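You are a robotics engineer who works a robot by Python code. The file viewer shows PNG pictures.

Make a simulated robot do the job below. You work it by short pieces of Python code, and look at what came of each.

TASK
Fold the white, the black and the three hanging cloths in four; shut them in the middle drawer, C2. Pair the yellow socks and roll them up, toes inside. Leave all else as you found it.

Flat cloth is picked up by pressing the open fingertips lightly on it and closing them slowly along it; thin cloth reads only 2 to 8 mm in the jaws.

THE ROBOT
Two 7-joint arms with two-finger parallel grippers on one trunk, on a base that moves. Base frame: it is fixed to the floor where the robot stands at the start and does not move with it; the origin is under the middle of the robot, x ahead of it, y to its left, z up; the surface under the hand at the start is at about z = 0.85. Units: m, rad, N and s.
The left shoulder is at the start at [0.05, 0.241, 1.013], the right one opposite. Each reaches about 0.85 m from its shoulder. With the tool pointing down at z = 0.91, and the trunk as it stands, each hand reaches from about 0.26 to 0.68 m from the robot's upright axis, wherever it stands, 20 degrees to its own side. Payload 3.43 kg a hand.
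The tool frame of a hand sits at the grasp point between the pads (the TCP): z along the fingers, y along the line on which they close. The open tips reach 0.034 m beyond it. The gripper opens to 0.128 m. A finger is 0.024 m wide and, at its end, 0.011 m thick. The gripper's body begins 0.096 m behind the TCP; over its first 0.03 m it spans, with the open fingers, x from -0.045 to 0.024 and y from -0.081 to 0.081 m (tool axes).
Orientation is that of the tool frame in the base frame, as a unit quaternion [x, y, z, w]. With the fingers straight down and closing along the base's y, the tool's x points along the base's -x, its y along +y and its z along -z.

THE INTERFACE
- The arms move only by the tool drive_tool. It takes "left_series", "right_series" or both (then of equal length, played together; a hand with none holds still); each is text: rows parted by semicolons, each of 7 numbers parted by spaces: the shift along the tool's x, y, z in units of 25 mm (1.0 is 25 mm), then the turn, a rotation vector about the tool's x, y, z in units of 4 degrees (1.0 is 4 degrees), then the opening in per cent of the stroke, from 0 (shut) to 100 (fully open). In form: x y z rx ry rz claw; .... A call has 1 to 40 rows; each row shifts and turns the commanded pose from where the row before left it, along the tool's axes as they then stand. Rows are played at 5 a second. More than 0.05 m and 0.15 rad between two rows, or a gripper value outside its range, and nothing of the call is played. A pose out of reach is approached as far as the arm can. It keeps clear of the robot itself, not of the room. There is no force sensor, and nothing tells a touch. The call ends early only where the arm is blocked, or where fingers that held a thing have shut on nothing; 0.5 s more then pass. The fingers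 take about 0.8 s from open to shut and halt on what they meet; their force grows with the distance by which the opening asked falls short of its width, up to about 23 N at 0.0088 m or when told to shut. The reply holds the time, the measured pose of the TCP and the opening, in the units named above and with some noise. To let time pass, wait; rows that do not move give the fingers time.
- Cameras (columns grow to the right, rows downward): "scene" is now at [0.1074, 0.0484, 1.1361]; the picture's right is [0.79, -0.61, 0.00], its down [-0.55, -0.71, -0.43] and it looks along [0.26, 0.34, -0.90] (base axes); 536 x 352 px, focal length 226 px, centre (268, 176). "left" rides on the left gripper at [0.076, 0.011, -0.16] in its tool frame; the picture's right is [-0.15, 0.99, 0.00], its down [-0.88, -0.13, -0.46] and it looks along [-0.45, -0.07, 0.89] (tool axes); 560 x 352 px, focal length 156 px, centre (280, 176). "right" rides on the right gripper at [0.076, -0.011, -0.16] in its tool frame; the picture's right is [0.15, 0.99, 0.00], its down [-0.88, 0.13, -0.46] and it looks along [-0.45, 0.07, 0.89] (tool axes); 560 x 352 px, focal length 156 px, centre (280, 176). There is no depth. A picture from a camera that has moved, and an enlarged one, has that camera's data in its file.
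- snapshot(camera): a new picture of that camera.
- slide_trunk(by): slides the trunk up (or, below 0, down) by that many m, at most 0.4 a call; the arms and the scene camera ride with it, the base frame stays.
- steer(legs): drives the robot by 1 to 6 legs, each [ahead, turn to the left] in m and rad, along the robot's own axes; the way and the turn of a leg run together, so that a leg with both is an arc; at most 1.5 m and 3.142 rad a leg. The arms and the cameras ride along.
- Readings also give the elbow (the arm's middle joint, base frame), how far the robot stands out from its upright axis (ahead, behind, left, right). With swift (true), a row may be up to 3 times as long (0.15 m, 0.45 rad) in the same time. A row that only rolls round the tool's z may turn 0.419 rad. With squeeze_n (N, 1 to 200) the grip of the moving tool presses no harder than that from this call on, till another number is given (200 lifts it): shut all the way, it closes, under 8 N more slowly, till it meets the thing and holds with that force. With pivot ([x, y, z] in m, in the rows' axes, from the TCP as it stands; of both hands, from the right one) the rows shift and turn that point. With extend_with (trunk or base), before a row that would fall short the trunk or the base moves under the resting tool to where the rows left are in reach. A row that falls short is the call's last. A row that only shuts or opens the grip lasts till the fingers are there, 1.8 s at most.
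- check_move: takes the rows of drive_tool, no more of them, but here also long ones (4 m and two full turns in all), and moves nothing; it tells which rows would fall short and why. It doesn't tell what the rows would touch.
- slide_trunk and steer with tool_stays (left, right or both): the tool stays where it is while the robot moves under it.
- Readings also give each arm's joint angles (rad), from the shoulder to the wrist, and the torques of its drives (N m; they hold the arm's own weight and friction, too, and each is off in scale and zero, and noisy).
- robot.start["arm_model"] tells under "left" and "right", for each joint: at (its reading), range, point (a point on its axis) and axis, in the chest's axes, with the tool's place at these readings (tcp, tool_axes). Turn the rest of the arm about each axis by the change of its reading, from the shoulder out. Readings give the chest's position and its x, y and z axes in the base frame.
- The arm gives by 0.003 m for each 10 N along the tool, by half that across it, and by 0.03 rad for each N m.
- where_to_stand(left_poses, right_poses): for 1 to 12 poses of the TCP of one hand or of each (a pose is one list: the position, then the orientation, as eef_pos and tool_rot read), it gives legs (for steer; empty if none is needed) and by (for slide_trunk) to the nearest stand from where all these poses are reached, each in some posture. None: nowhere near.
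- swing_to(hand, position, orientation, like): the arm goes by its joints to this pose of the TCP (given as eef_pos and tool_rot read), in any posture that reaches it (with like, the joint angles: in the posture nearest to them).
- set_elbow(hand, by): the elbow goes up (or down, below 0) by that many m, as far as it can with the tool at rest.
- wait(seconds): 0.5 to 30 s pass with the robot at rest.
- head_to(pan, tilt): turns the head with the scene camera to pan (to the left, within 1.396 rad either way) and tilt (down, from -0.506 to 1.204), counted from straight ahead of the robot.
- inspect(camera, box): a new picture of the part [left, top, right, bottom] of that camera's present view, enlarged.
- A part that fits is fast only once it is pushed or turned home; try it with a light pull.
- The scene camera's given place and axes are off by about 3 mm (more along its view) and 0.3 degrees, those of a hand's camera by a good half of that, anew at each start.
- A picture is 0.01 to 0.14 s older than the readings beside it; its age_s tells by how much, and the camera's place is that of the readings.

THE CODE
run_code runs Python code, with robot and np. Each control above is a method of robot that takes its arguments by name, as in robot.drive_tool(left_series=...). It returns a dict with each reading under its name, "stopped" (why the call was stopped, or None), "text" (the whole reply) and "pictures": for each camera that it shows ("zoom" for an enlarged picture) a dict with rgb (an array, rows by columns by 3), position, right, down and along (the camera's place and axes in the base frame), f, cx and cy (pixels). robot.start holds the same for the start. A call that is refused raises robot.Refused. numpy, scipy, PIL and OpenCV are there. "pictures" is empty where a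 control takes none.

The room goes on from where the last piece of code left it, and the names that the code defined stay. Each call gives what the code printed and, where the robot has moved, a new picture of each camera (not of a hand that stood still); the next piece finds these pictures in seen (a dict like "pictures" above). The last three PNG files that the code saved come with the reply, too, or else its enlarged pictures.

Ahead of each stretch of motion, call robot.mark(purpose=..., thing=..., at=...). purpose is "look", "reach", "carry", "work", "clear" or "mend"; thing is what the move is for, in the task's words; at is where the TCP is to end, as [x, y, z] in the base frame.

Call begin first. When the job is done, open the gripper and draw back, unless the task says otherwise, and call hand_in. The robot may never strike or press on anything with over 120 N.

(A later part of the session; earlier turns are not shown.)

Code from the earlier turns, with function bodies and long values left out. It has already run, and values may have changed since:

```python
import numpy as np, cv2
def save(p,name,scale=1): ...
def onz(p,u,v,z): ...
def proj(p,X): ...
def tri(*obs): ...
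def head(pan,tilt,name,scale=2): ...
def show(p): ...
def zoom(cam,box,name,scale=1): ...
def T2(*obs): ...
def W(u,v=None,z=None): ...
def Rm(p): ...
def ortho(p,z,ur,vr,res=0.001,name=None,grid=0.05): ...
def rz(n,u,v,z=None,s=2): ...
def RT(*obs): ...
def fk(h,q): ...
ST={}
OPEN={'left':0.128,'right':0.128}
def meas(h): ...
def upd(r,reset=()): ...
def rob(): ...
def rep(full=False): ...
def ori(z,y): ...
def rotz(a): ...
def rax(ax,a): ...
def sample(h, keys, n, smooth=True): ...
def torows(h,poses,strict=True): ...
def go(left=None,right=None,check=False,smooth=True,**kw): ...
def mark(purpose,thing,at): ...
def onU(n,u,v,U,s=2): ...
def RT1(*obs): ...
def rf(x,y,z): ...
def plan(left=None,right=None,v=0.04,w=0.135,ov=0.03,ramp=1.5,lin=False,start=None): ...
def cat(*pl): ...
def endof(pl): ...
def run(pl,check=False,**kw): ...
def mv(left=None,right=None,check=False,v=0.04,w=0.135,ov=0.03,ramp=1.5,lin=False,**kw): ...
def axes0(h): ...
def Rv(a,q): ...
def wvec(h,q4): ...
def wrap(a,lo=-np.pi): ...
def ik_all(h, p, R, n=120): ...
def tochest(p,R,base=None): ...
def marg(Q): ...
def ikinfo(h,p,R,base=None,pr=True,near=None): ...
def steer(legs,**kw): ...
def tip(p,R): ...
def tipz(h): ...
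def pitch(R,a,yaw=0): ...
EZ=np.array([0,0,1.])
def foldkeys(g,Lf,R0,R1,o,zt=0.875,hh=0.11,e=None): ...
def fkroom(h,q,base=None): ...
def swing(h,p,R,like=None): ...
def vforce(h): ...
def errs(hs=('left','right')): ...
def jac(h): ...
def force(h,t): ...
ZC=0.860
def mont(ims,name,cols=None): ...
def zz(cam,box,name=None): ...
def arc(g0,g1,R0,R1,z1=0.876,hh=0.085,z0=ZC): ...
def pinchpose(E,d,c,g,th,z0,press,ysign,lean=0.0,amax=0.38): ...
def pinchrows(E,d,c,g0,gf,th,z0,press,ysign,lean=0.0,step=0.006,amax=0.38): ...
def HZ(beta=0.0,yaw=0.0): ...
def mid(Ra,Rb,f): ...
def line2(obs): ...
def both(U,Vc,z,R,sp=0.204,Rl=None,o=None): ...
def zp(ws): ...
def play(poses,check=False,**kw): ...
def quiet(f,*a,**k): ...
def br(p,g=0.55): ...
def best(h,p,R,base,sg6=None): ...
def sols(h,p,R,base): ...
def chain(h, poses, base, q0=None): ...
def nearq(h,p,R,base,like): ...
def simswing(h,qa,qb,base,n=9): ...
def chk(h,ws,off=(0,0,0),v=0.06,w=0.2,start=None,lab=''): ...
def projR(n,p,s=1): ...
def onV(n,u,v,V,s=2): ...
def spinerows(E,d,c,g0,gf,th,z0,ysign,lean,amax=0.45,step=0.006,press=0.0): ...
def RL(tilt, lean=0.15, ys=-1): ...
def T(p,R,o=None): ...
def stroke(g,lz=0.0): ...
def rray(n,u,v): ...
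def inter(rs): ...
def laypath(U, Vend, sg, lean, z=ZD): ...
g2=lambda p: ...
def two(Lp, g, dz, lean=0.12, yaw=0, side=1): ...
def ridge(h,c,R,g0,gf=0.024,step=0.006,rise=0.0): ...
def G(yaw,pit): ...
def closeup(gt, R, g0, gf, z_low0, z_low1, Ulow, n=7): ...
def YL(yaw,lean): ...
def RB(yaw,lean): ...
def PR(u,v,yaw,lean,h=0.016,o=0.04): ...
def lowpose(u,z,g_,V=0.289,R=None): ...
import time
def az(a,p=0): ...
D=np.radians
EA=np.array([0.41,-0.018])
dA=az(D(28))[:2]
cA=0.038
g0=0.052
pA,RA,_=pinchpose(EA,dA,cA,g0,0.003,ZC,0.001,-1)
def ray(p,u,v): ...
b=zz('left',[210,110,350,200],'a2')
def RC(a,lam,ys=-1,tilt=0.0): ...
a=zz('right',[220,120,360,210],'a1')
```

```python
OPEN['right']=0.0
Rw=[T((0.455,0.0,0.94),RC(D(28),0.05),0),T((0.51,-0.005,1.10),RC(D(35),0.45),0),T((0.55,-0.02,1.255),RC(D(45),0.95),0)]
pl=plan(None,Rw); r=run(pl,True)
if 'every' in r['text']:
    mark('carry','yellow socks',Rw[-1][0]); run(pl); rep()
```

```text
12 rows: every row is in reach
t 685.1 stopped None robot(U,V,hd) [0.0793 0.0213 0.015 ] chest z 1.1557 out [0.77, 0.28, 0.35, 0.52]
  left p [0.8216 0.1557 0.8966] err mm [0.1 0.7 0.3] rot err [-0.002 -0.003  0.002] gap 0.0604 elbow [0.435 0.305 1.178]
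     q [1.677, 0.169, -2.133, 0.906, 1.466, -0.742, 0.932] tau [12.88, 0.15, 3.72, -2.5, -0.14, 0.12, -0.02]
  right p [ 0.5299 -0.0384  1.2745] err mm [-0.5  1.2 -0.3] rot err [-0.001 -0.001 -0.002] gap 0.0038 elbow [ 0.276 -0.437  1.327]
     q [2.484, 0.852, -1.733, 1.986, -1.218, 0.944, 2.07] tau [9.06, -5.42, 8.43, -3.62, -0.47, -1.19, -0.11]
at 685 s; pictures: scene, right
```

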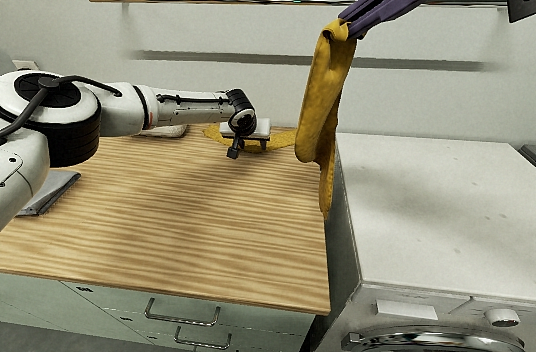

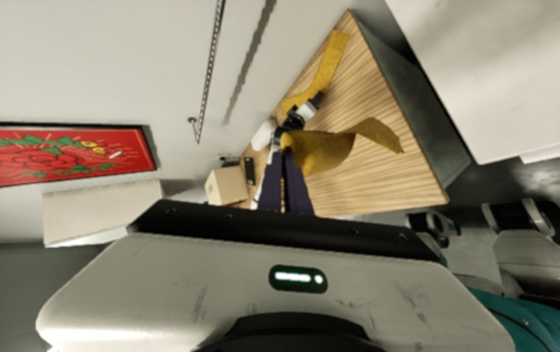

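```python
a=zz('scene',[200,0,450,235],'a1'); b=zz('right',[250,80,450,200],'a2'); mont([a['rgb'],b['rgb']],'m',2)
for H,psi in (((0.49,0.24),-0.35),((0.48,0.22),-0.35),((0.47,0.21),-0.2)):
    H=np.array([*H,0]); Cf=H+0.2*az(D(-62)+psi); Tt=H+0.208*az(D(66)+psi); ch=np.arctan2(*(Tt-Cf)[1::-1]); print('cuff',Cf.round(3),'toe',Tt.round(3),'chord',np.degrees(ch))
    ws=[T(Tt+[0,0,1.25],RC(ch-0.1,1.3))[:2],T(Tt*0.5+Cf*0.5+[0,0,1.06],RC(ch,0.8))[:2],T(Cf+[0,0,0.87]+0.036*az(D(118)+psi),RC(D(118)+psi,0.1))[:2]]
    chk('right',ws,lab='lay')
```

```text
cuff [0.518 0.042 0.   ] toe [0.635 0.389 0.   ] chord 71.39855232791571
lay 16 right hand would fall short: row 10, 11, 12, 13, 14, 15, 16 (row 10: the arm would meet the other arm; short by 0.024 m and 0.035 rad; another posture of the arm reaches  [0.591 0.258 1.156]
cuff [0.508 0.022 0.   ] toe [0.625 0.369 0.   ] chord 71.39855232791571
lay 16 right hand would fall short: row 10, 11, 12, 13, 14, 15, 16 (row 10: the arm would meet the other arm; short by 0.045 m and 0.087 rad; another posture of the arm reaches  [0.579 0.233 1.15 ]
cuff [0.527 0.018 0.   ] toe [0.591 0.379 0.   ] chord 79.99291925487805
lay 16 right hand would fall short: row 10, 11, 12, 13, 14, 15, 16 (row 10: the arm would meet the other arm; short by 0.052 m and 0.087 rad; another posture of the arm reaches  [0.566 0.24  1.153]
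at 688 s; pictures: scene, m.png
```

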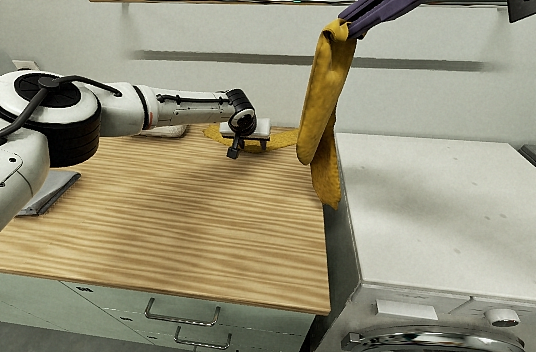

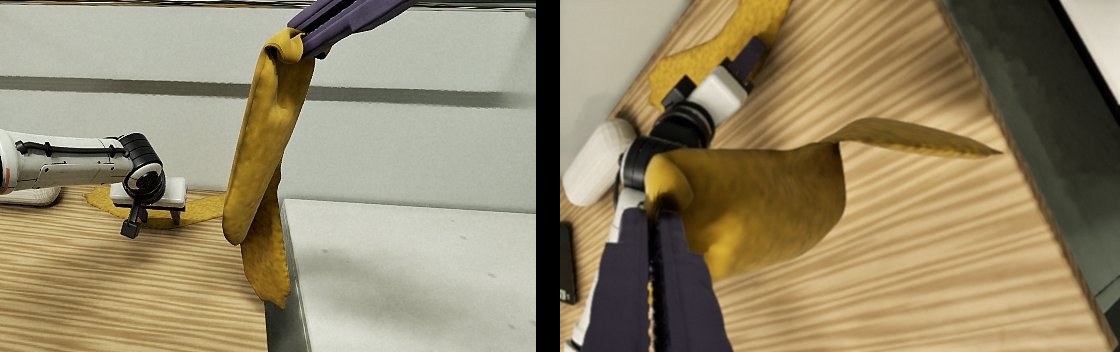

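```python
a=zz('scene',[270,120,380,220],'a1'); b=zz('right',[300,100,420,175],'a2'); mont([a['rgb'],b['rgb']],'m',2)
base=(*rob(),ST['chest position'][2])
for tp in ((0.635,0.39,1.24),(0.60,0.36,1.24),(0.56,0.38,1.24)):
    for a_,lam in ((45,0.95),(60,1.3),(70,1.3),(70,1.0)):
        p,R,_=T(tp,RC(D(a_),lam)); print(tp,a_,lam,best('right',p,R,base,1))
```

```text
(0.635, 0.39, 1.24) 45 0.95 NONE d=0.62
(0.635, 0.39, 1.24) 60 1.3 d=0.56 m=0.14 n=26 q=[ 2.  -0.3 -1.6  1.  -1.7  0.5  2.1] el=[ 0.32 -0.14  0.11]
(0.635, 0.39, 1.24) 70 1.3 d=0.57 m=0.14 n=28 q=[ 1.9 -0.3 -1.6  0.8 -1.1  0.4  1.4] el=[ 0.33 -0.14  0.1 ]
(0.635, 0.39, 1.24) 70 1.0 NONE d=0.62
(0.6, 0.36, 1.24) 45 0.95 NONE d=0.58
(0.6, 0.36, 1.24) 60 1.3 d=0.51 m=0.28 n=39 q=[ 2.  -0.1 -1.6  1.3 -2.   0.5  2.4] el=[ 0.33 -0.18  0.13]
(0.6, 0.36, 1.24) 70 1.3 d=0.53 m=0.31 n=45 q=[ 2.  -0.1 -1.6  1.2 -1.4  0.4  1.8] el=[ 0.33 -0.19  0.12]
(0.6, 0.36, 1.24) 70 1.0 d=0.58 m=0.11 n=22 q=[ 2.1 -0.3 -1.6  0.8 -1.   0.8  1.4] el=[ 0.3  -0.13  0.15]
(0.56, 0.38, 1.24) 45 0.95 NONE d=0.57
(0.56, 0.38, 1.24) 60 1.3 d=0.50 m=0.24 n=32 q=[ 2.  -0.2 -1.6  1.3 -2.1  0.6  2.6] el=[ 0.32 -0.17  0.14]
(0.56, 0.38, 1.24) 70 1.3 d=0.51 m=0.28 n=41 q=[ 2.  -0.1 -1.6  1.3 -1.7  0.4  2.1] el=[ 0.33 -0.18  0.13]
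(0.56, 0.38, 1.24) 70 1.0 d=0.57 m=0.10 n=19 q=[ 2.1 -0.3 -1.6  0.9 -1.1  0.8  1.6] el=[ 0.29 -0.13  0.16]
at 691 s; pictures: m.png
```

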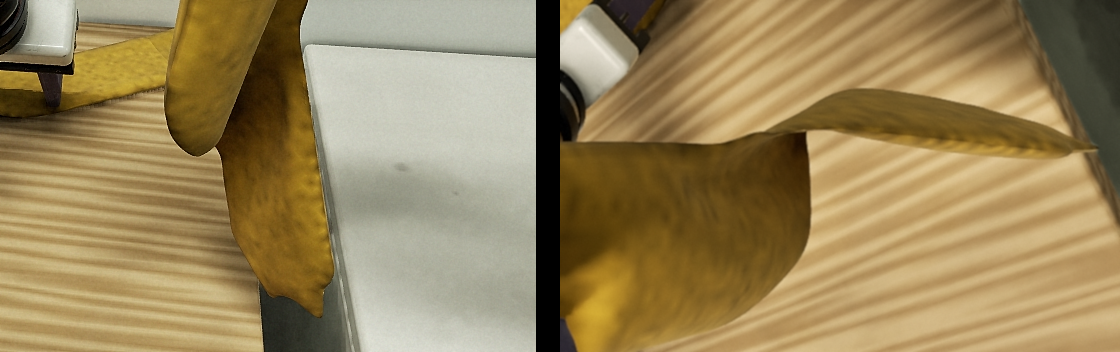

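```python
psi=-0.25; Hf=np.array([0.475,0.205])
print(best('left',*pinchpose((0.523,0.011),az(D(104))[:2],0.04,0.05,0.006,ZC,0.001,1)[:2],base,-1))
e=Hf+(-0.0275+0.012*np.cos(0.3))*az(psi)[:2]
Lw=[PR(0.76,0.157,0,0.6,h=0.002,o=0.06),PR(0.62,0.18,-0.1,0.45,h=0.002,o=0.06),PR(e[0],e[1],psi,0.3,h=0.002,o=0.06)]
pl=plan(Lw,None,v=0.022); r=run(pl,True)
if 'every' in r['text']:
    mark('carry','yellow socks',Lw[-1][0]); run(pl); errs(['left'])
```

```text
d=0.48 m=0.51 n=36 q=[ 1.7  0.1 -1.8  1.5  1.7 -1.5  1.6] el=[0.36 0.25 0.03]
19 rows: every row is in reach
   left tip [0.4595 0.2081 0.8658] err [ 0.1 -1.   0.3] rot [0.004 0.002 0.002] gap 0.0604 tau [6.32, -2.6, 4.42, -0.45, 0.08, 0.1, -0.04]
at 698 s; pictures: scene, left
```

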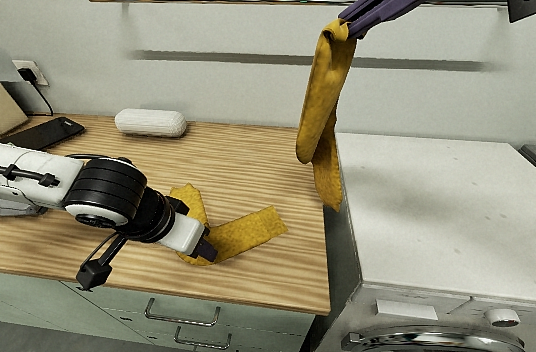

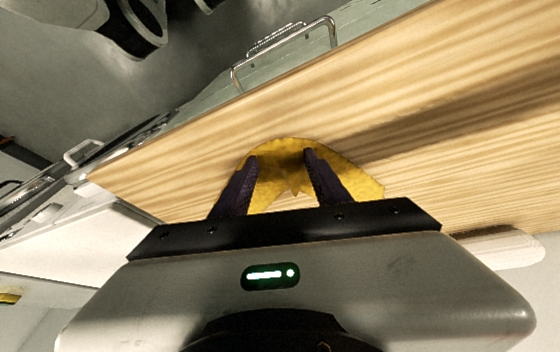

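```python
a=zz('scene',[130,160,320,285],'a1'); save(a,'m',2)
im=ortho('a1',ZC+0.003,(0.37,0.75),(-0.06,0.45),0.0007,'o1')
b=zz('left',[200,110,400,230],'a2'); save(b,'m2',2)
```

```text
at 698 s; pictures: m.png, o1.png, m2.png
```

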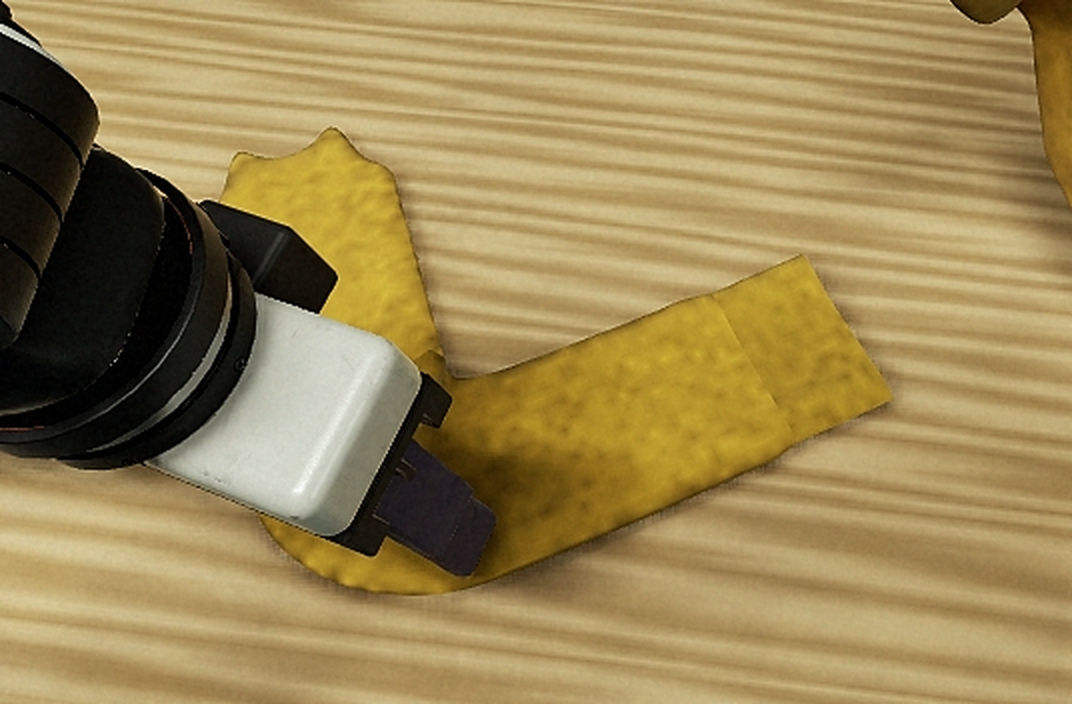

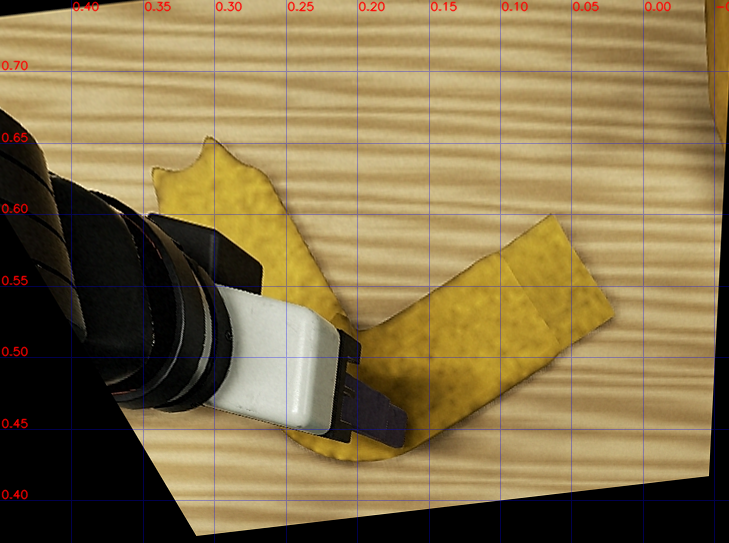

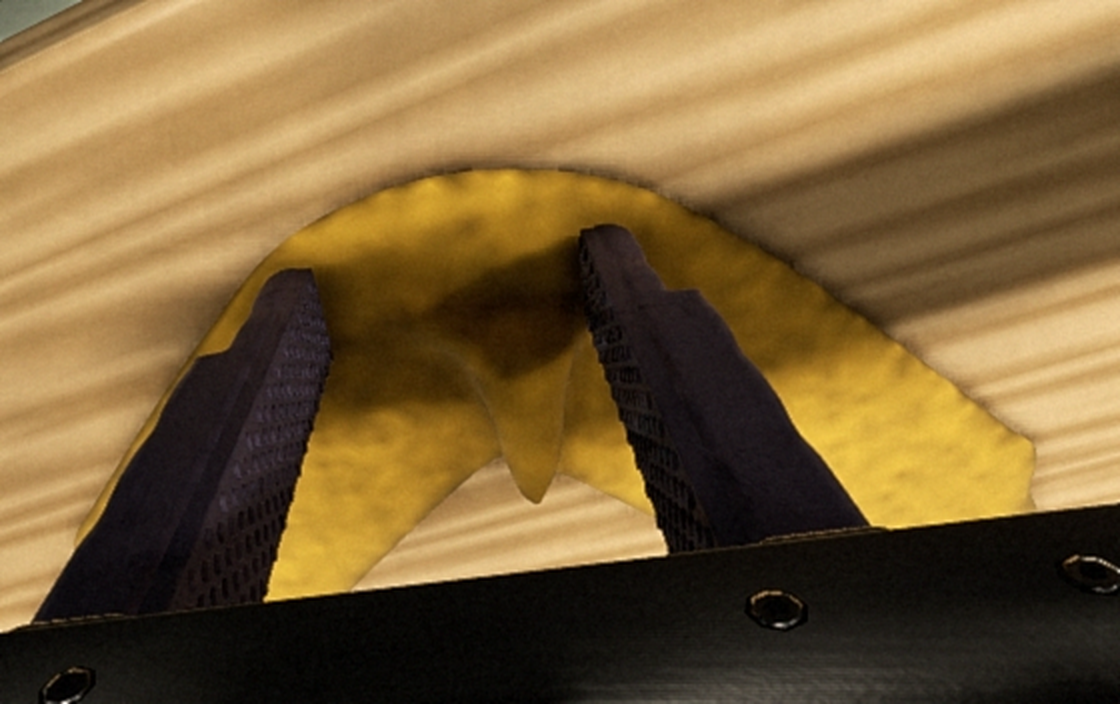

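```python
e2=e+0.05*az(psi)[:2]
mark('carry','yellow socks',PR(e2[0],e2[1],psi,0.3,h=0.002)[0])
mv(left=[PR(e2[0],e2[1],psi,0.3,h=0.002,o=0.06)],v=0.014); errs(['left'])
a=zz('scene',[130,150,320,275],'a1')
im=ortho('a1',ZC+0.003,(0.37,0.75),(-0.06,0.45),0.0007,'o1')
```

```text
left tip [0.5068 0.1966 0.8657] err [-1.1 -0.1  0.2] rot [0.001 0.    0.004] gap 0.0604 tau [7.12, -2.14, 4.94, -1.05, -0.42, 0.39, -0.01]
at 699 s; pictures: scene, left, o1.png
```

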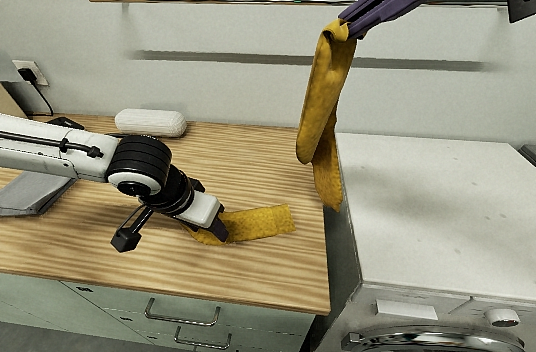

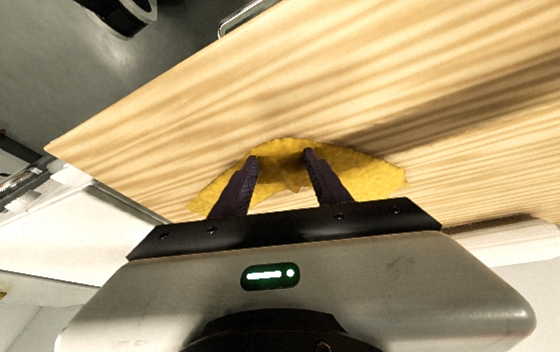

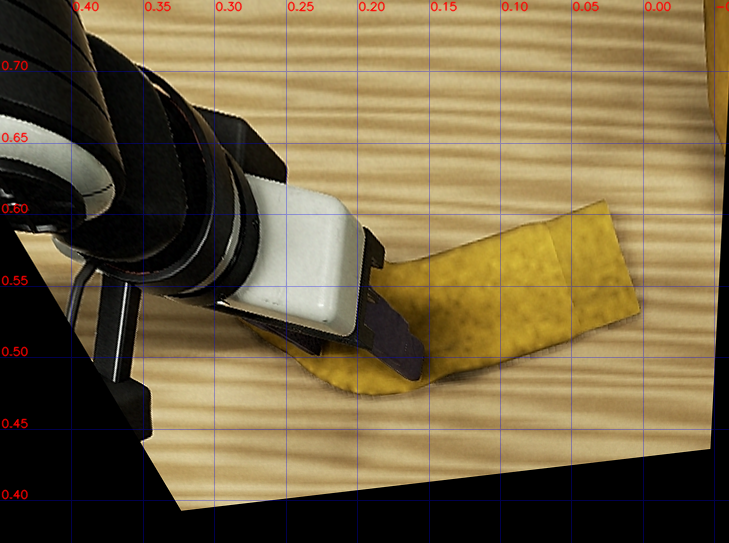

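```python
b=zz('left',[180,110,420,240],'a2'); save(b,'m2',2)
im=ortho('a2',ZC+0.003,(0.42,0.70),(-0.02,0.43),0.0007,'o1')
```

```text
at 699 s; pictures: m2.png, o1.png
```

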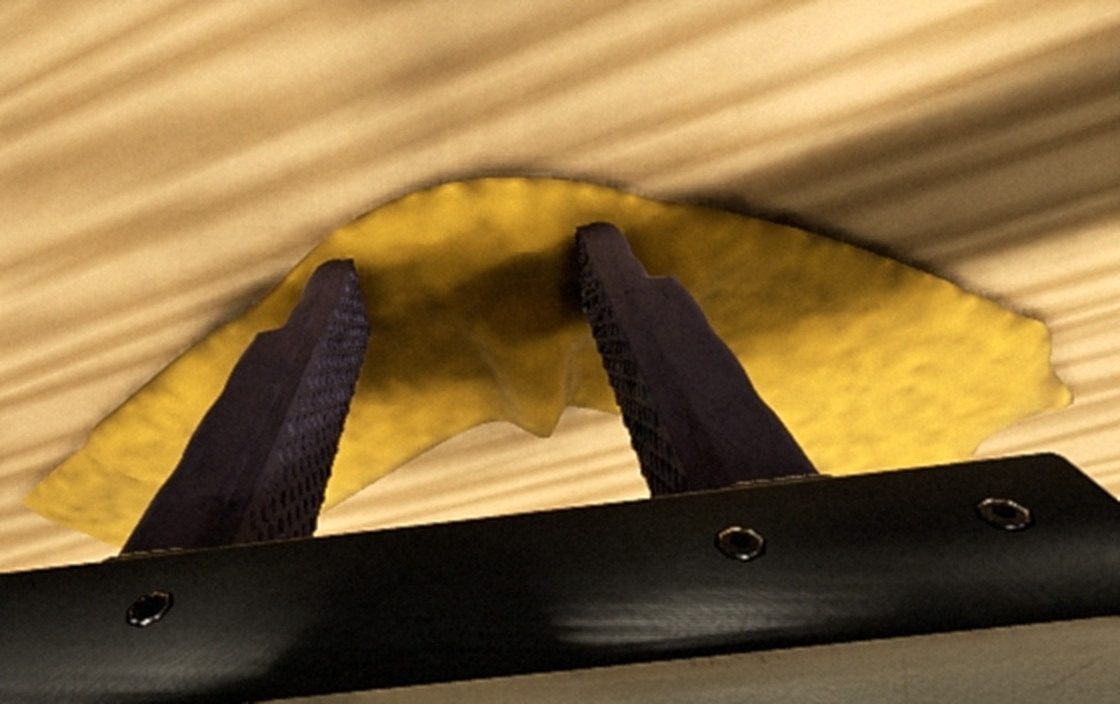

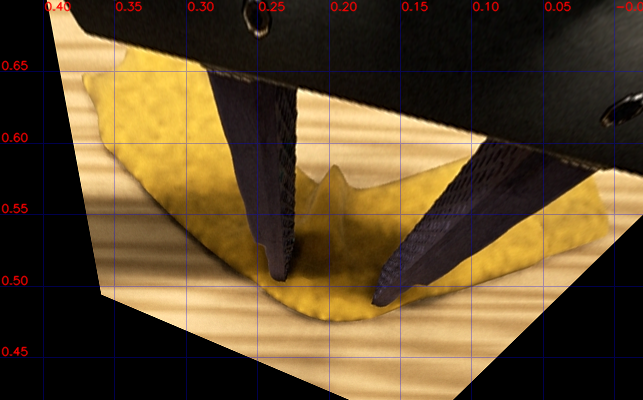

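```python
from scipy.optimize import least_squares
am=robot.start['arm_model']['left']; print(am if len(str(am))<2500 else list(am))
def colin(h,tp,pitch,base,q567,q0):
    def f(x):
        p,R,_=fkroom(h,np.r_[x,q567],base); return np.r_[(p+0.034*R[:,2]-tp)*5,-np.arcsin(R[2,2])-pitch]
    r=least_squares(f,q0[:4]); q=np.r_[r.x,q567]; p,R,pts=fkroom(h,q,base)
    return q,p,R,pts,np.linalg.norm(r.fun)
b2=(0.079,0.021,0.365,1.156)
for tp,pit in (((0.57,0.2,0.98),0.1),((0.57,0.2,1.1),0.1),((0.55,0.2,0.90),0.52),((0.47,0.45,1.03),0.15)):
    q,p,R,pts,e_=colin('left',np.array(tp),pit,b2,[0,0,0],np.array([1.8,0.9,-1.5,1.6]))
    print(tp,np.round(q,2),'az',round(np.degrees(np.arctan2(R[1,2],R[0,2]))),'x',np.round(R[:,0],2),'el',np.round(pts[3],2),round(e_,4))
```

```text
{'at': [-0.18797, 0.92014, -0.60755, 2.49041, 0.56793, -1.68093, 1.01177], 'range': [[-1.15192, 2.96706], [-0.40143, 2.56563], [-2.56563, 2.56563], [0.03491, 2.51327], [-2.86234, 2.86234], [-2.00713, 2.00713], [-3.00197, 3.00197]], 'point': [[0.05, 0.1768, 0.0], [0.05, 0.2412, 0.0], [0.0395, 0.3152, -0.0553], [0.0294, 0.4809, -0.1965], [0.0901, 0.4042, -0.2027], [0.1977, 0.2323, -0.1803], [0.1977, 0.2323, -0.2353]], 'axis': [[0.0, -1.0, 0.0], [0.9824, 0.0, -0.1868], [0.1131, -0.7957, 0.595], [-0.6829, -0.4973, -0.5351], [-0.5275, 0.8425, -0.1098], [-0.8475, -0.5307, -0.0006], [-0.0004, -0.0004, 1.0]], 'slides': [False, False, False, False, False, False, False], 'tcp': [0.1978, 0.2324, -0.4163], 'tool_axes': [[-1.0, -0.0004, -0.0004], [-0.0004, 1.0, 0.0004], [0.0004, 0.0004, -1.0]]}
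(0.57, 0.2, 0.98) [ 0.98  0.91 -1.36  1.97  0.    0.    0.  ] az -39 x [ 0.54  0.73 -0.41] el [0.12 0.54 1.05] 0.0
(0.57, 0.2, 1.1) [ 1.59  0.97 -1.7   2.06  0.    0.    0.  ] az -41 x [ 0.66  0.75 -0.04] el [0.13 0.56 1.16] 0.0
(0.55, 0.2, 0.9) [ 1.74  0.76 -2.2   1.93  0.    0.    0.  ] az -45 x [ 0.68  0.73 -0.06] el [0.19 0.54 1.18] 0.0
(0.47, 0.45, 1.03) [ 2.29  1.72 -2.56  2.22  0.    0.    0.  ] az -12 x [ 0.16  0.96 -0.24] el [-0.08  0.55  1.12] 0.0
at 699 s; pictures: none, as the robot has not moved
```

```python
def RM(a,pit,ph):
    # mandrel: azimuth a, pitched down pit; ph=0 camera below, ph grows with the winding (left arm: q7 up)
    z=az(a,pit); dn=np.cross(z,np.cross(-EZ,z)); dn/=np.linalg.norm(dn); dn*=np.sign(-dn[2])
    R=np.stack([dn,np.cross(z,dn),z],1); return rax(z,-ph)@R
def fam(h,p,R,base,n=10):
    Q,El,d=ik_all(h,*tochest(p,R,base),n=120); ok=(El[:,1]*(1 if h=='left' else -1)>0.2)&(Q[:,1]<1.9)
    Q,El=Q[ok],El[ok]; print('d',round(d,3),len(Q))
    for s in(1,-1):
        i=np.where(Q[:,5]*s>0)[0]; i=i[np.argsort(El[i,2])]
        for j in i[::max(1,len(i)//n)]: print('  ',np.round(Q[j],2),'el',np.round(El[j],2))
for tp,a_,pit,ph in (((0.42,0.45,1.03),-35,0.15,0.3),((0.57,0.2,0.98),-39,0.1,0.3)):
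    p,R,_=T(tp,RM(D(a_),pit,ph)); print(tp); fam('left',p,R,b2,7)
```

```text
(0.42, 0.45, 1.03)
d 0.385 111
   [ 0.29  0.3   0.71  1.91 -1.55  1.77  2.61] el [ 0.15  0.34 -0.28]
   [ 0.18  0.43  0.62  1.91 -1.44  1.6   2.6 ] el [ 0.12  0.38 -0.27]
   [ 0.    0.68  0.5   1.91 -1.22  1.31  2.52] el [ 0.07  0.44 -0.24]
   [-0.22  0.98  0.41  1.91 -0.91  1.    2.34] el [ 0.03  0.5  -0.17]
   [-0.55  1.29  0.47  1.91 -0.46  0.78  2.  ] el [ 0.02  0.54 -0.08]
   [ 1.48  1.67 -1.77  1.91 -0.01  0.72  1.63] el [ 0.04  0.55 -0.  ]
   [-0.11  1.89 -0.44  1.91  0.58  0.82  1.15] el [0.08 0.54 0.09]
   [2.32 0.4  2.5  1.91 1.49 1.68 0.64] el [0.27 0.37 0.18]
   [ 0.29  0.3   0.71  1.91  1.59 -1.77 -0.53] el [ 0.15  0.34 -0.28]
   [ 0.41  0.17  0.8   1.91  1.47 -1.95 -0.54] el [ 0.18  0.31 -0.27]
   [ 0.05  0.6   0.53  1.91  1.85 -1.39 -0.59] el [ 0.08  0.43 -0.25]
   [-0.13  0.87  0.43  1.91  2.1  -1.11 -0.72] el [ 0.04  0.48 -0.2 ]
   [-0.35  1.14  0.4   1.91  2.44 -0.88 -0.95] el [ 0.02  0.53 -0.12]
   [ 0.25  1.74 -0.67  1.91 -2.84 -0.75 -1.77] el [0.05 0.55 0.04]
   [ 2.18  0.23  2.39  1.91 -1.5  -1.9  -2.5 ] el [0.3  0.33 0.16]
   [ 2.38  0.46  2.54  1.91 -1.71 -1.6  -2.49] el [0.25 0.39 0.18]
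(0.57, 0.2, 0.98)
d 0.37 76
   [ 0.19 -0.03 -0.03  1.97 -2.01  1.19  2.58] el [ 0.13  0.23 -0.3 ]
   [ 0.21  0.14 -0.16  1.97 -1.94  1.02  2.65] el [ 0.13  0.28 -0.3 ]
   [ 0.27  0.39 -0.35  1.97 -1.83  0.77  2.76] el [ 0.15  0.35 -0.27]
   [ 0.41  0.62 -0.6   1.97 -1.74  0.51  2.85] el [ 0.17  0.41 -0.23]
   [ 0.65  0.81 -0.94  1.97 -1.66  0.25  2.95] el [ 0.2   0.45 -0.17]
   [ 1.22  0.92 -1.65  1.97  1.64  0.15 -0.1 ] el [ 0.24  0.48 -0.07]
   [ 1.6   0.84 -2.13  1.97  1.71  0.42 -0.  ] el [ 0.27  0.46 -0.  ]
   [ 1.87  0.66 -2.49  1.97  1.8   0.68  0.09] el [0.3  0.42 0.06]
   [ 0.19 -0.03 -0.03  1.97  1.13 -1.19 -0.57] el [ 0.13  0.23 -0.3 ]
   [ 0.19 -0.12  0.03  1.97  1.09 -1.27 -0.61] el [ 0.13  0.21 -0.3 ]
   [ 0.22  0.23 -0.22  1.97  1.24 -0.94 -0.45] el [ 0.14  0.31 -0.29]
   [ 0.27  0.39 -0.35  1.97  1.31 -0.77 -0.38] el [ 0.15  0.35 -0.27]
   [ 0.35  0.55 -0.51  1.97  1.37 -0.6  -0.32] el [ 0.16  0.39 -0.25]
   [ 0.47  0.69 -0.7   1.97  1.43 -0.42 -0.26] el [ 0.18  0.43 -0.21]
   [ 0.65  0.81 -0.94  1.97  1.48 -0.25 -0.19] el [ 0.2   0.45 -0.17]
   [ 0.87  0.89 -1.23  1.97  1.5  -0.07 -0.11] el [ 0.22  0.47 -0.13]
at 699 s; pictures: none, as the robot has not moved
```

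```python
base=(*rob(),ST['chest position'][2]); b2=(base[0],base[1],base[2]+0.35,base[3])
qr,p,R,pts,e_=colin('left',np.array((0.50,0.52,1.08)),0.15,b2,[-2.4,-0.15,-2.55],np.array([1.8,0.9,-1.5,1.6]))
print(qr.round(2),np.round(R,2),pts[3])
pr_,Rr_,_=fkroom('left',qr,base); print('now-frame tip',pr_+0.034*Rr_[:,2])
pu,Ru,_=PR(0.53,0.24,psi,0.55,h=0.10)
qa=nearq('left',pu,Ru,base,np.array(ST['left_joint angles'])); print(ST['left_joint angles'],qa.round(2))
simswing('left',qa,qr,base,13)
```

```text
[ 0.08  1.71 -0.3   2.01 -2.4  -0.15 -2.55] [[-0.1   0.19  0.98]
 [ 0.27  0.95 -0.16]
 [-0.96  0.24 -0.15]] [-0.0549  0.5578  1.1935]
now-frame tip [0.6455 0.3455 1.08  ]
[1.977, 0.805, -2.15, 2.217, 1.337, -1.056, 1.185] [ 2.19  1.12 -2.09  2.35  1.32 -1.1   1.03]
  0.00 tip [0.53  0.24  0.966] z [ 0.51 -0.13 -0.85] cam [0.37 0.29 1.09] wr [0.39 0.28 1.2 ] el [0.25 0.54 1.24]
  0.08 tip [0.593 0.241 1.001] z [ 0.71 -0.16 -0.69] cam [0.42 0.32 1.09] wr [0.4  0.28 1.19] el [0.25 0.54 1.21]
  0.17 tip [0.641 0.254 1.045] z [ 0.86 -0.16 -0.49] cam [0.46 0.35 1.1 ] wr [0.41 0.3  1.18] el [0.24 0.55 1.18]
  0.25 tip [0.672 0.276 1.092] z [ 0.95 -0.15 -0.27] cam [0.49 0.38 1.13] wr [0.41 0.32 1.16] el [0.23 0.55 1.16]
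  0.33 tip [0.686 0.301 1.136] z [ 0.99 -0.13 -0.06] cam [0.5  0.4  1.17] wr [0.42 0.34 1.15] el [0.22 0.56 1.15]
  0.42 tip [0.686 0.323 1.174] z [ 0.98 -0.13  0.12] cam [0.5 0.4 1.2] wr [0.42 0.36 1.14] el [0.2  0.56 1.14]
  0.50 tip [0.677 0.335 1.2  ] z [ 0.95 -0.16  0.26] cam [0.48 0.39 1.22] wr [0.42 0.38 1.13] el [0.18 0.57 1.13]
  0.58 tip [0.664 0.338 1.212] z [ 0.91 -0.23  0.33] cam [0.46 0.37 1.22] wr [0.42 0.4  1.12] el [0.17 0.57 1.13]
  0.67 tip [0.652 0.333 1.208] z [ 0.88 -0.33  0.33] cam [0.45 0.34 1.18] wr [0.41 0.42 1.12] el [0.15 0.57 1.14]
  0.75 tip [0.644 0.327 1.188] z [ 0.87 -0.42  0.27] cam [0.44 0.34 1.13] wr [0.41 0.44 1.12] el [0.14 0.57 1.15]
  0.83 tip [0.641 0.324 1.155] z [ 0.86 -0.49  0.15] cam [0.45 0.36 1.08] wr [0.41 0.46 1.12] el [0.14 0.57 1.16]
  0.92 tip [0.641 0.331 1.117] z [ 0.86 -0.51 -0.  ] cam [0.46 0.41 1.04] wr [0.41 0.47 1.12] el [0.13 0.57 1.18]
  1.00 tip [0.646 0.346 1.08 ] z [ 0.86 -0.49 -0.15] cam [0.48 0.47 1.04] wr [0.41 0.48 1.12] el [0.14 0.57 1.19]
at 699 s; pictures: none, as the robot has not moved
```

```python
qr=np.array([1.5,1.25,-1.7,1.78,-2.5,-0.35,-2.3])
pu,Ru,_=PR(0.55,0.225,psi,0.5,h=0.09)
qa=nearq('left',pu,Ru,base,np.array(ST['left_joint angles']))
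simswing('left',qa,qr,b2,9)
mark('clear','yellow socks',pu)
mv(left=[PR(e2[0]+0.003,e2[1],psi,0.32,h=0.025,o=0.06),(pu,Ru,0.07)])
mark('carry','yellow socks',tip((0.535,0.144,1.255),RC(D(65),0.95)))
steer([[0,0.35]]); rep()
```

```text
0.00 tip [0.452 0.374 0.956] z [ 0.48  0.05 -0.88] cam [0.29 0.37 1.09] wr [0.32 0.36 1.19] el [0.1  0.56 1.25]
  0.12 tip [0.539 0.43  1.016] z [ 0.76  0.18 -0.62] cam [0.35 0.44 1.1 ] wr [0.33 0.38 1.18] el [0.1  0.56 1.23]
  0.25 tip [0.592 0.467 1.096] z [ 0.93  0.25 -0.29] cam [0.39 0.49 1.14] wr [0.34 0.4  1.17] el [0.09 0.56 1.22]
  0.38 tip [0.612 0.479 1.173] z [0.98 0.21 0.04] cam [0.41 0.5  1.21] wr [0.35 0.42 1.16] el [0.09 0.57 1.2 ]
  0.50 tip [0.61  0.467 1.226] z [0.96 0.08 0.28] cam [0.4  0.47 1.24] wr [0.35 0.44 1.15] el [0.08 0.57 1.19]
  0.62 tip [0.599 0.441 1.243] z [ 0.91 -0.1   0.4 ] cam [0.39 0.42 1.22] wr [0.35 0.47 1.14] el [0.07 0.57 1.17]
  0.75 tip [0.59  0.416 1.222] z [ 0.88 -0.29  0.38] cam [0.39 0.4  1.15] wr [0.35 0.49 1.12] el [0.07 0.57 1.16]
  0.88 tip [0.585 0.409 1.169] z [ 0.88 -0.41  0.24] cam [0.41 0.44 1.07] wr [0.35 0.52 1.1 ] el [0.06 0.57 1.15]
  1.00 tip [0.584 0.43  1.1  ] z [ 0.91 -0.42  0.04] cam [0.42 0.52 1.02] wr [0.34 0.54 1.09] el [0.05 0.57 1.14]
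[]
t 702.0 stopped None robot(U,V,hd) [0.0806 0.0248 0.369 ] chest z 1.1559 out [0.49, 0.28, 0.56, 0.52]
  left p [0.4361 0.3714 0.9847] err mm [0. 0. 0.] rot err [0. 0. 0.] gap 0.0684 elbow [0.102 0.554 1.251]
     q [2.159, 0.984, -2.103, 2.248, 1.363, -1.073, 1.045] tau [7.47, -3.47, 5.91, -2.14, -0.63, 0.26, -0.02]
  right p [0.5243 0.1184 1.2741] err mm [0. 0. 0.] rot err [0. 0. 0.] gap 0.0038 elbow [ 0.421 -0.343  1.327]
     q [2.484, 0.853, -1.735, 1.986, -1.218, 0.942, 2.07] tau [8.94, -4.53, 8.58, -3.87, -0.35, -1.08, -0.19]
at 702 s; pictures: scene, right, left
```

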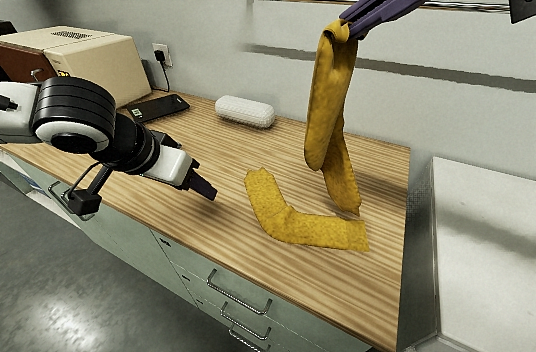

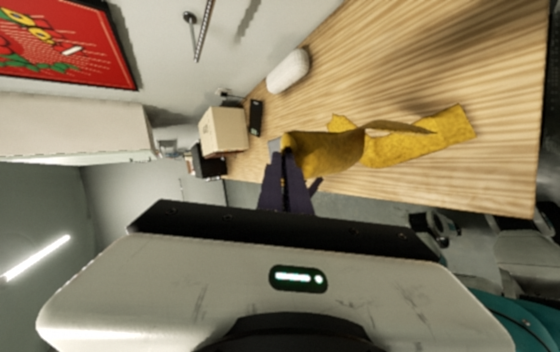

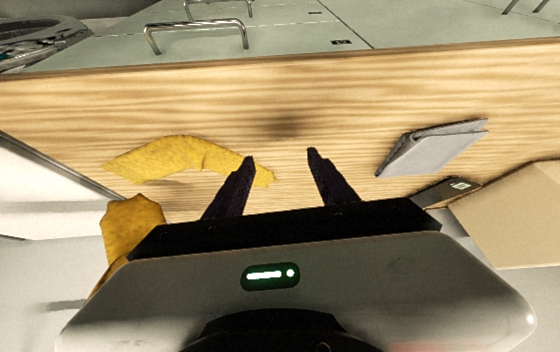

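```python
b2=(*rob(),ST['chest position'][2])
qr=np.array([1.45,1.42,-1.7,1.72,-2.5,-0.22,-2.35])
simswing('left',np.array(ST['left_joint angles']),qr,b2,7)
pr_,Rr_,_=fkroom('left',qr,b2)
mark('clear','yellow socks',pr_)
swing('left',pr_,Rr_,qr); rep()
a=zz('scene',[220,130,400,270],'a1')
im=ortho('a1',ZC+0.003,(0.42,0.75),(-0.06,0.45),0.0007,'o1')
```

```text
0.00 tip [0.45  0.378 0.955] z [ 0.48  0.05 -0.88] cam [0.29 0.37 1.09] wr [0.32 0.36 1.19] el [0.1  0.56 1.25]
  0.17 tip [0.559 0.456 1.039] z [ 0.83  0.21 -0.52] cam [0.36 0.47 1.1 ] wr [0.33 0.4  1.18] el [0.09 0.57 1.22]
  0.33 tip [0.601 0.506 1.138] z [ 0.96  0.25 -0.08] cam [0.4  0.53 1.18] wr [0.34 0.44 1.16] el [0.08 0.57 1.2 ]
  0.50 tip [0.599 0.517 1.201] z [0.96 0.13 0.23] cam [0.39 0.5  1.23] wr [0.34 0.48 1.14] el [0.06 0.58 1.18]
  0.67 tip [0.585 0.509 1.2  ] z [ 0.95 -0.06  0.31] cam [0.38 0.46 1.18] wr [0.33 0.52 1.12] el [0.04 0.58 1.16]
  0.83 tip [0.572 0.521 1.136] z [ 0.97 -0.18  0.16] cam [0.38 0.49 1.06] wr [0.31 0.57 1.09] el [0.01 0.58 1.15]
  1.00 tip [0.548 0.583 1.045] z [ 0.99 -0.11 -0.1 ] cam [0.35 0.62 0.99] wr [0.28 0.61 1.07] el [-0.01  0.57  1.15]
t 708.2 stopped None robot(U,V,hd) [0.0806 0.0248 0.369 ] chest z 1.1561 out [0.66, 0.28, 0.6, 0.52]
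  left p [0.5142 0.5871 1.0484] err mm [-0.2  0.1 -0.4] rot err [-0.004  0.001  0.003] gap 0.0684 elbow [-0.008  0.571  1.145]
     q [1.428, 1.426, -1.677, 1.712, -2.536, -0.227, -2.311] tau [7.26, 1.44, 7.42, 0.29, 0.25, -0.9, -0.04]
  right p [0.5239 0.1191 1.2742] err mm [-0.3  0.6  0.1] rot err [0. 0. 0.] gap 0.0038 elbow [ 0.42  -0.343  1.327]
     q [2.485, 0.853, -1.737, 1.988, -1.216, 0.942, 2.07] tau [9.21, -5.3, 8.71, -4.28, -0.48, -1.03, -0.22]
at 708 s; pictures: scene, left, o1.png
```

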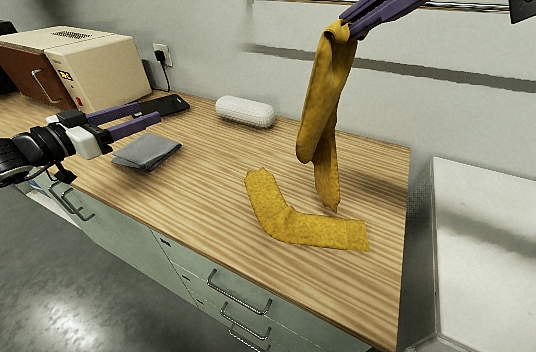

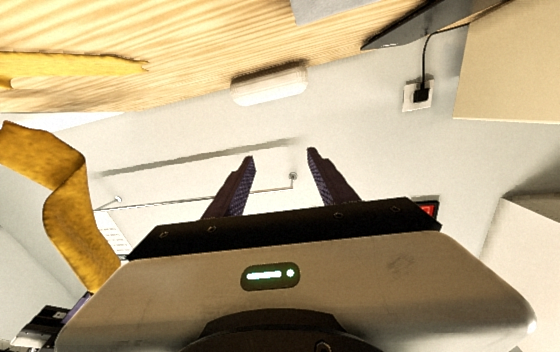

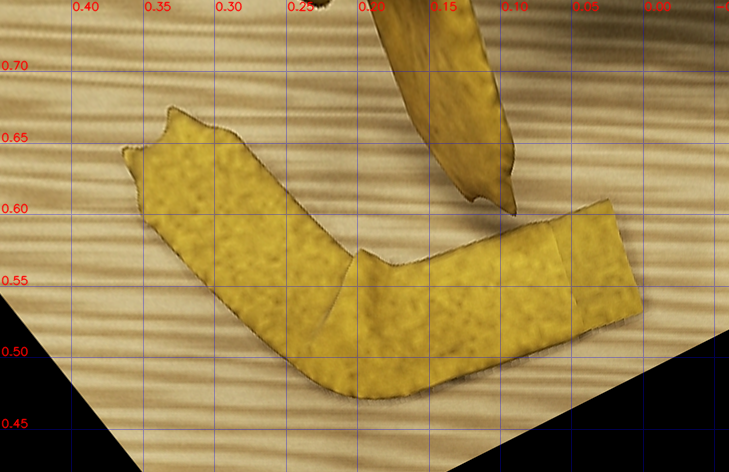

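```python
a=zz('scene',[270,130,400,230],'a1'); b=zz('left',[0,90,160,220],'a2'); c=zz('right',[320,90,480,190],'a3'); mont([a['rgb'],b['rgb'],c['rgb']],'m',2)
print([x['rgb'].shape for x in (a,b,c)])
```

```text
[(352, 536, 3), (352, 560, 3), (352, 560, 3)]
at 709 s; pictures: m.png
```

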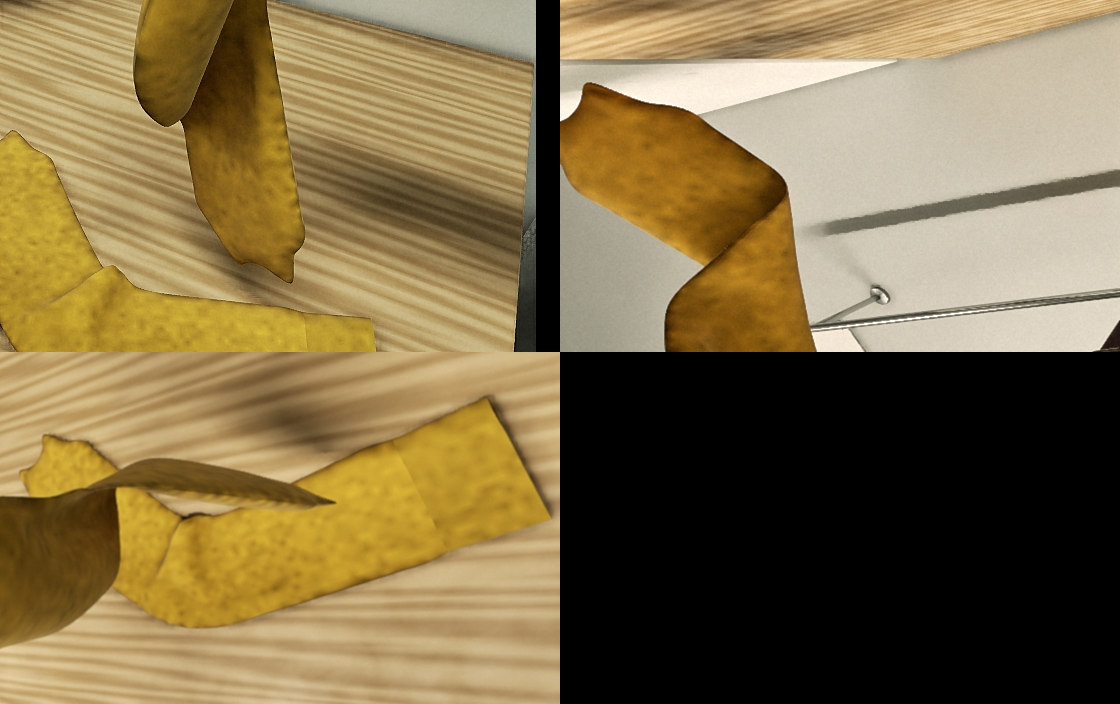

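```python
print('instep tip',RT1(('a1',291,282,1),('a3',336,151,1)))
print('mid tip',RT1(('a1',243,262,1),('a2',26,83,1)))
print('heel corner',RT1(('a1',199,207,1),('a2',130,110,1)))
print('instep corner',RT1(('a1',304,240,1),('a2',14,189,1)))
print('heel bulge',RT1(('a1',168,126,1),('a2',112,298,1)))
print('hand tip',tipz('right'))
```

```text
instep tip (array([0.5612, 0.0808, 0.9268]), array([0.0005, 0.0005]))
mid tip (array([0.5834, 0.1122, 0.9057]), array([0.0009, 0.0009]))
heel corner (array([0.5971, 0.1502, 0.9303]), array([0.0032, 0.0032]))
instep corner (array([0.5607, 0.0816, 0.9668]), array([0.0015, 0.0015]))
heel bulge (array([0.5307, 0.1621, 1.0436]), array([0.0013, 0.0013]))
hand tip [0.5356 0.1442 1.2545]
at 709 s; pictures: none, as the robot has not moved
```

```python
Rw=[T((0.565,0.26,1.25),RC(D(90),1.1),0),T((0.588,0.352,1.232),RC(D(112),1.2),0)]
pl=plan(None,Rw,v=0.025,w=0.08,ramp=3); r=run(pl,True)
if 'every' in r['text']:
    mark('carry','yellow socks',Rw[-1][0]); run(pl); rep()
    a=zz('scene',[190,90,340,230],'a1'); b=zz('left',[20,20,260,200],'a2'); c=zz('right',[260,70,480,210],'a3'); mont([a['rgb'],b['rgb'],c['rgb']],'m',2)
```

```text
14 rows: every row is in reach
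t 713.0 stopped None robot(U,V,hd) [0.0806 0.0248 0.369 ] chest z 1.1561 out [0.69, 0.28, 0.6, 0.34]
  left p [0.5143 0.587  1.0484] err mm [-0.1  0.1 -0.4] rot err [-0.006  0.001  0.001] gap 0.0684 elbow [-0.008  0.571  1.145]
     q [1.428, 1.426, -1.677, 1.712, -2.536, -0.227, -2.311] tau [7.14, 1.44, 7.43, 0.2, 0.21, -0.91, -0.05]
  right p [0.5994 0.3219 1.2449] err mm [-0.4 -0.7  0.6] rot err [-0.004 -0.002 -0.003] gap 0.0038 elbow [ 0.506 -0.102  1.225]
     q [1.777, 0.147, -1.276, 0.738, -0.702, 1.213, 0.595] tau [18.57, -0.73, 8.29, 1.48, 0.84, -0.6, -0.19]
at 713 s; pictures: scene, right, m.png
```

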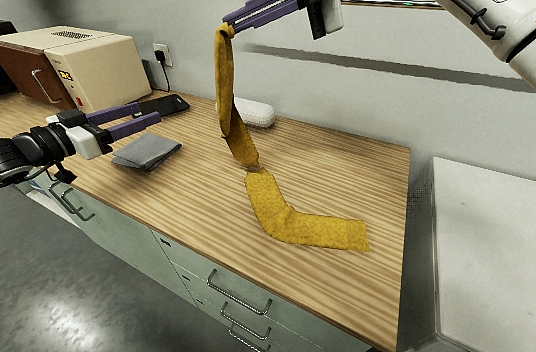

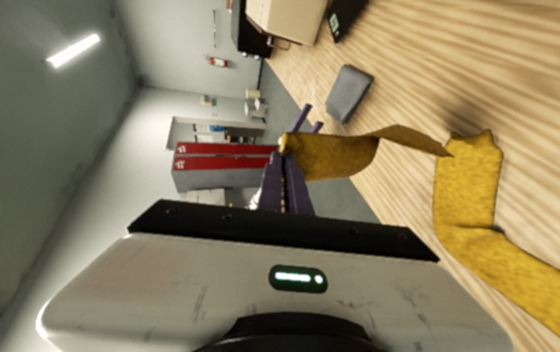

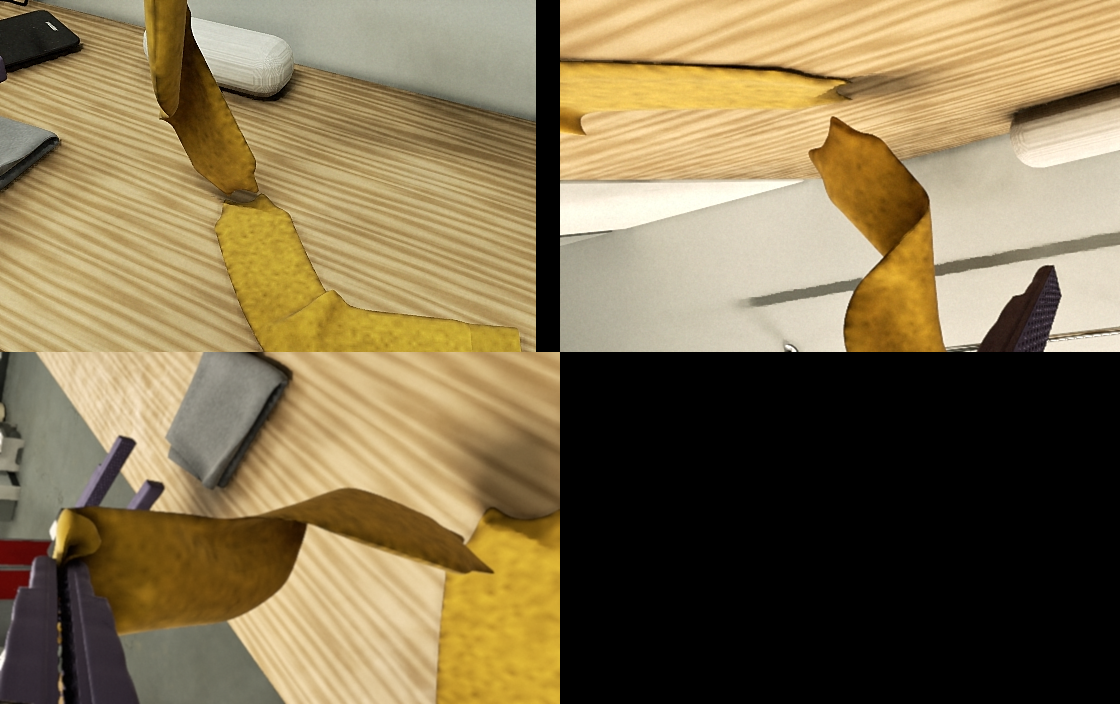

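```python
time.sleep(1.0)
a=zz('scene',[215,125,295,195],'a1'); b=zz('left',[90,45,200,140],'a2'); mont([a['rgb'],b['rgb']],'m',2)
```

```text
at 715 s; pictures: m.png
```

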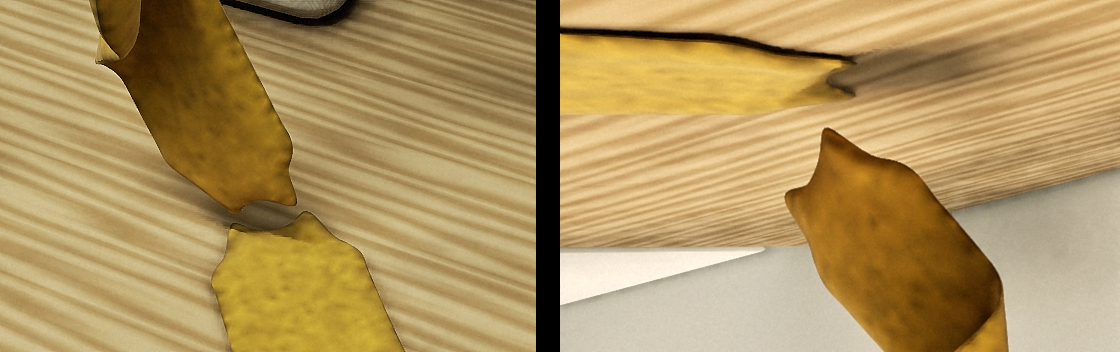

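```python
print('A mid',RT1(('a1',235,211,1),('a2',266,128,1)))
print('A instep tip',RT1(('a1',296,204,1),('a2',225,197,1)))
print('A heel corner',RT1(('a1',164,163,1),('a2',345,165,1)))
print('B mid',RT1(('a1',232,225,1),('a2',296,62,1)),rz('a1',232,225,ZC+.003,1))
print('B instep tip',RT1(('a1',306,211,1),('a2',295,94,1)),rz('a1',306,211,ZC+.003,1))
print('B heel corner',rz('a1',212,281,ZC+.003,1))
```

```text
A mid (array([0.6345, 0.3552, 0.8862]), array([0.0008, 0.0008]))
A instep tip (array([0.6348, 0.3155, 0.9072]), array([0.0015, 0.0015]))
A heel corner (array([0.6263, 0.3946, 0.9117]), array([0., 0.]))
B mid (array([0.6517, 0.3693, 0.8579]), array([0.0019, 0.0019])) [0.6444 0.3646 0.863 ]
B instep tip (array([0.6829, 0.3355, 0.8576]), array([0.0015, 0.0015])) [0.6753 0.3314 0.863 ]
B heel corner [0.5983 0.3504 0.863 ]
at 715 s; pictures: none, as the robot has not moved
```

```python
Rw=[T((0.598,0.360,1.21),RC(D(114),1.15),0),T((0.575,0.325,1.175),RC(D(122),0.95),0),T((0.55,0.27,1.135),RC(D(128),0.65),0)]
pl=plan(None,Rw,v=0.015,w=0.07,ramp=2); r=run(pl,True)
if 'every' in r['text']:
    mark('carry','yellow socks',Rw[-1][0]); run(pl)
    a=zz('scene',[190,90,360,260],'a1'); b=zz('left',[0,20,240,200],'a2'); mont([a['rgb'],b['rgb']],'m',2)
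```

```text
12 rows: every row is in reach
at 718 s; pictures: scene, right, m.png
```

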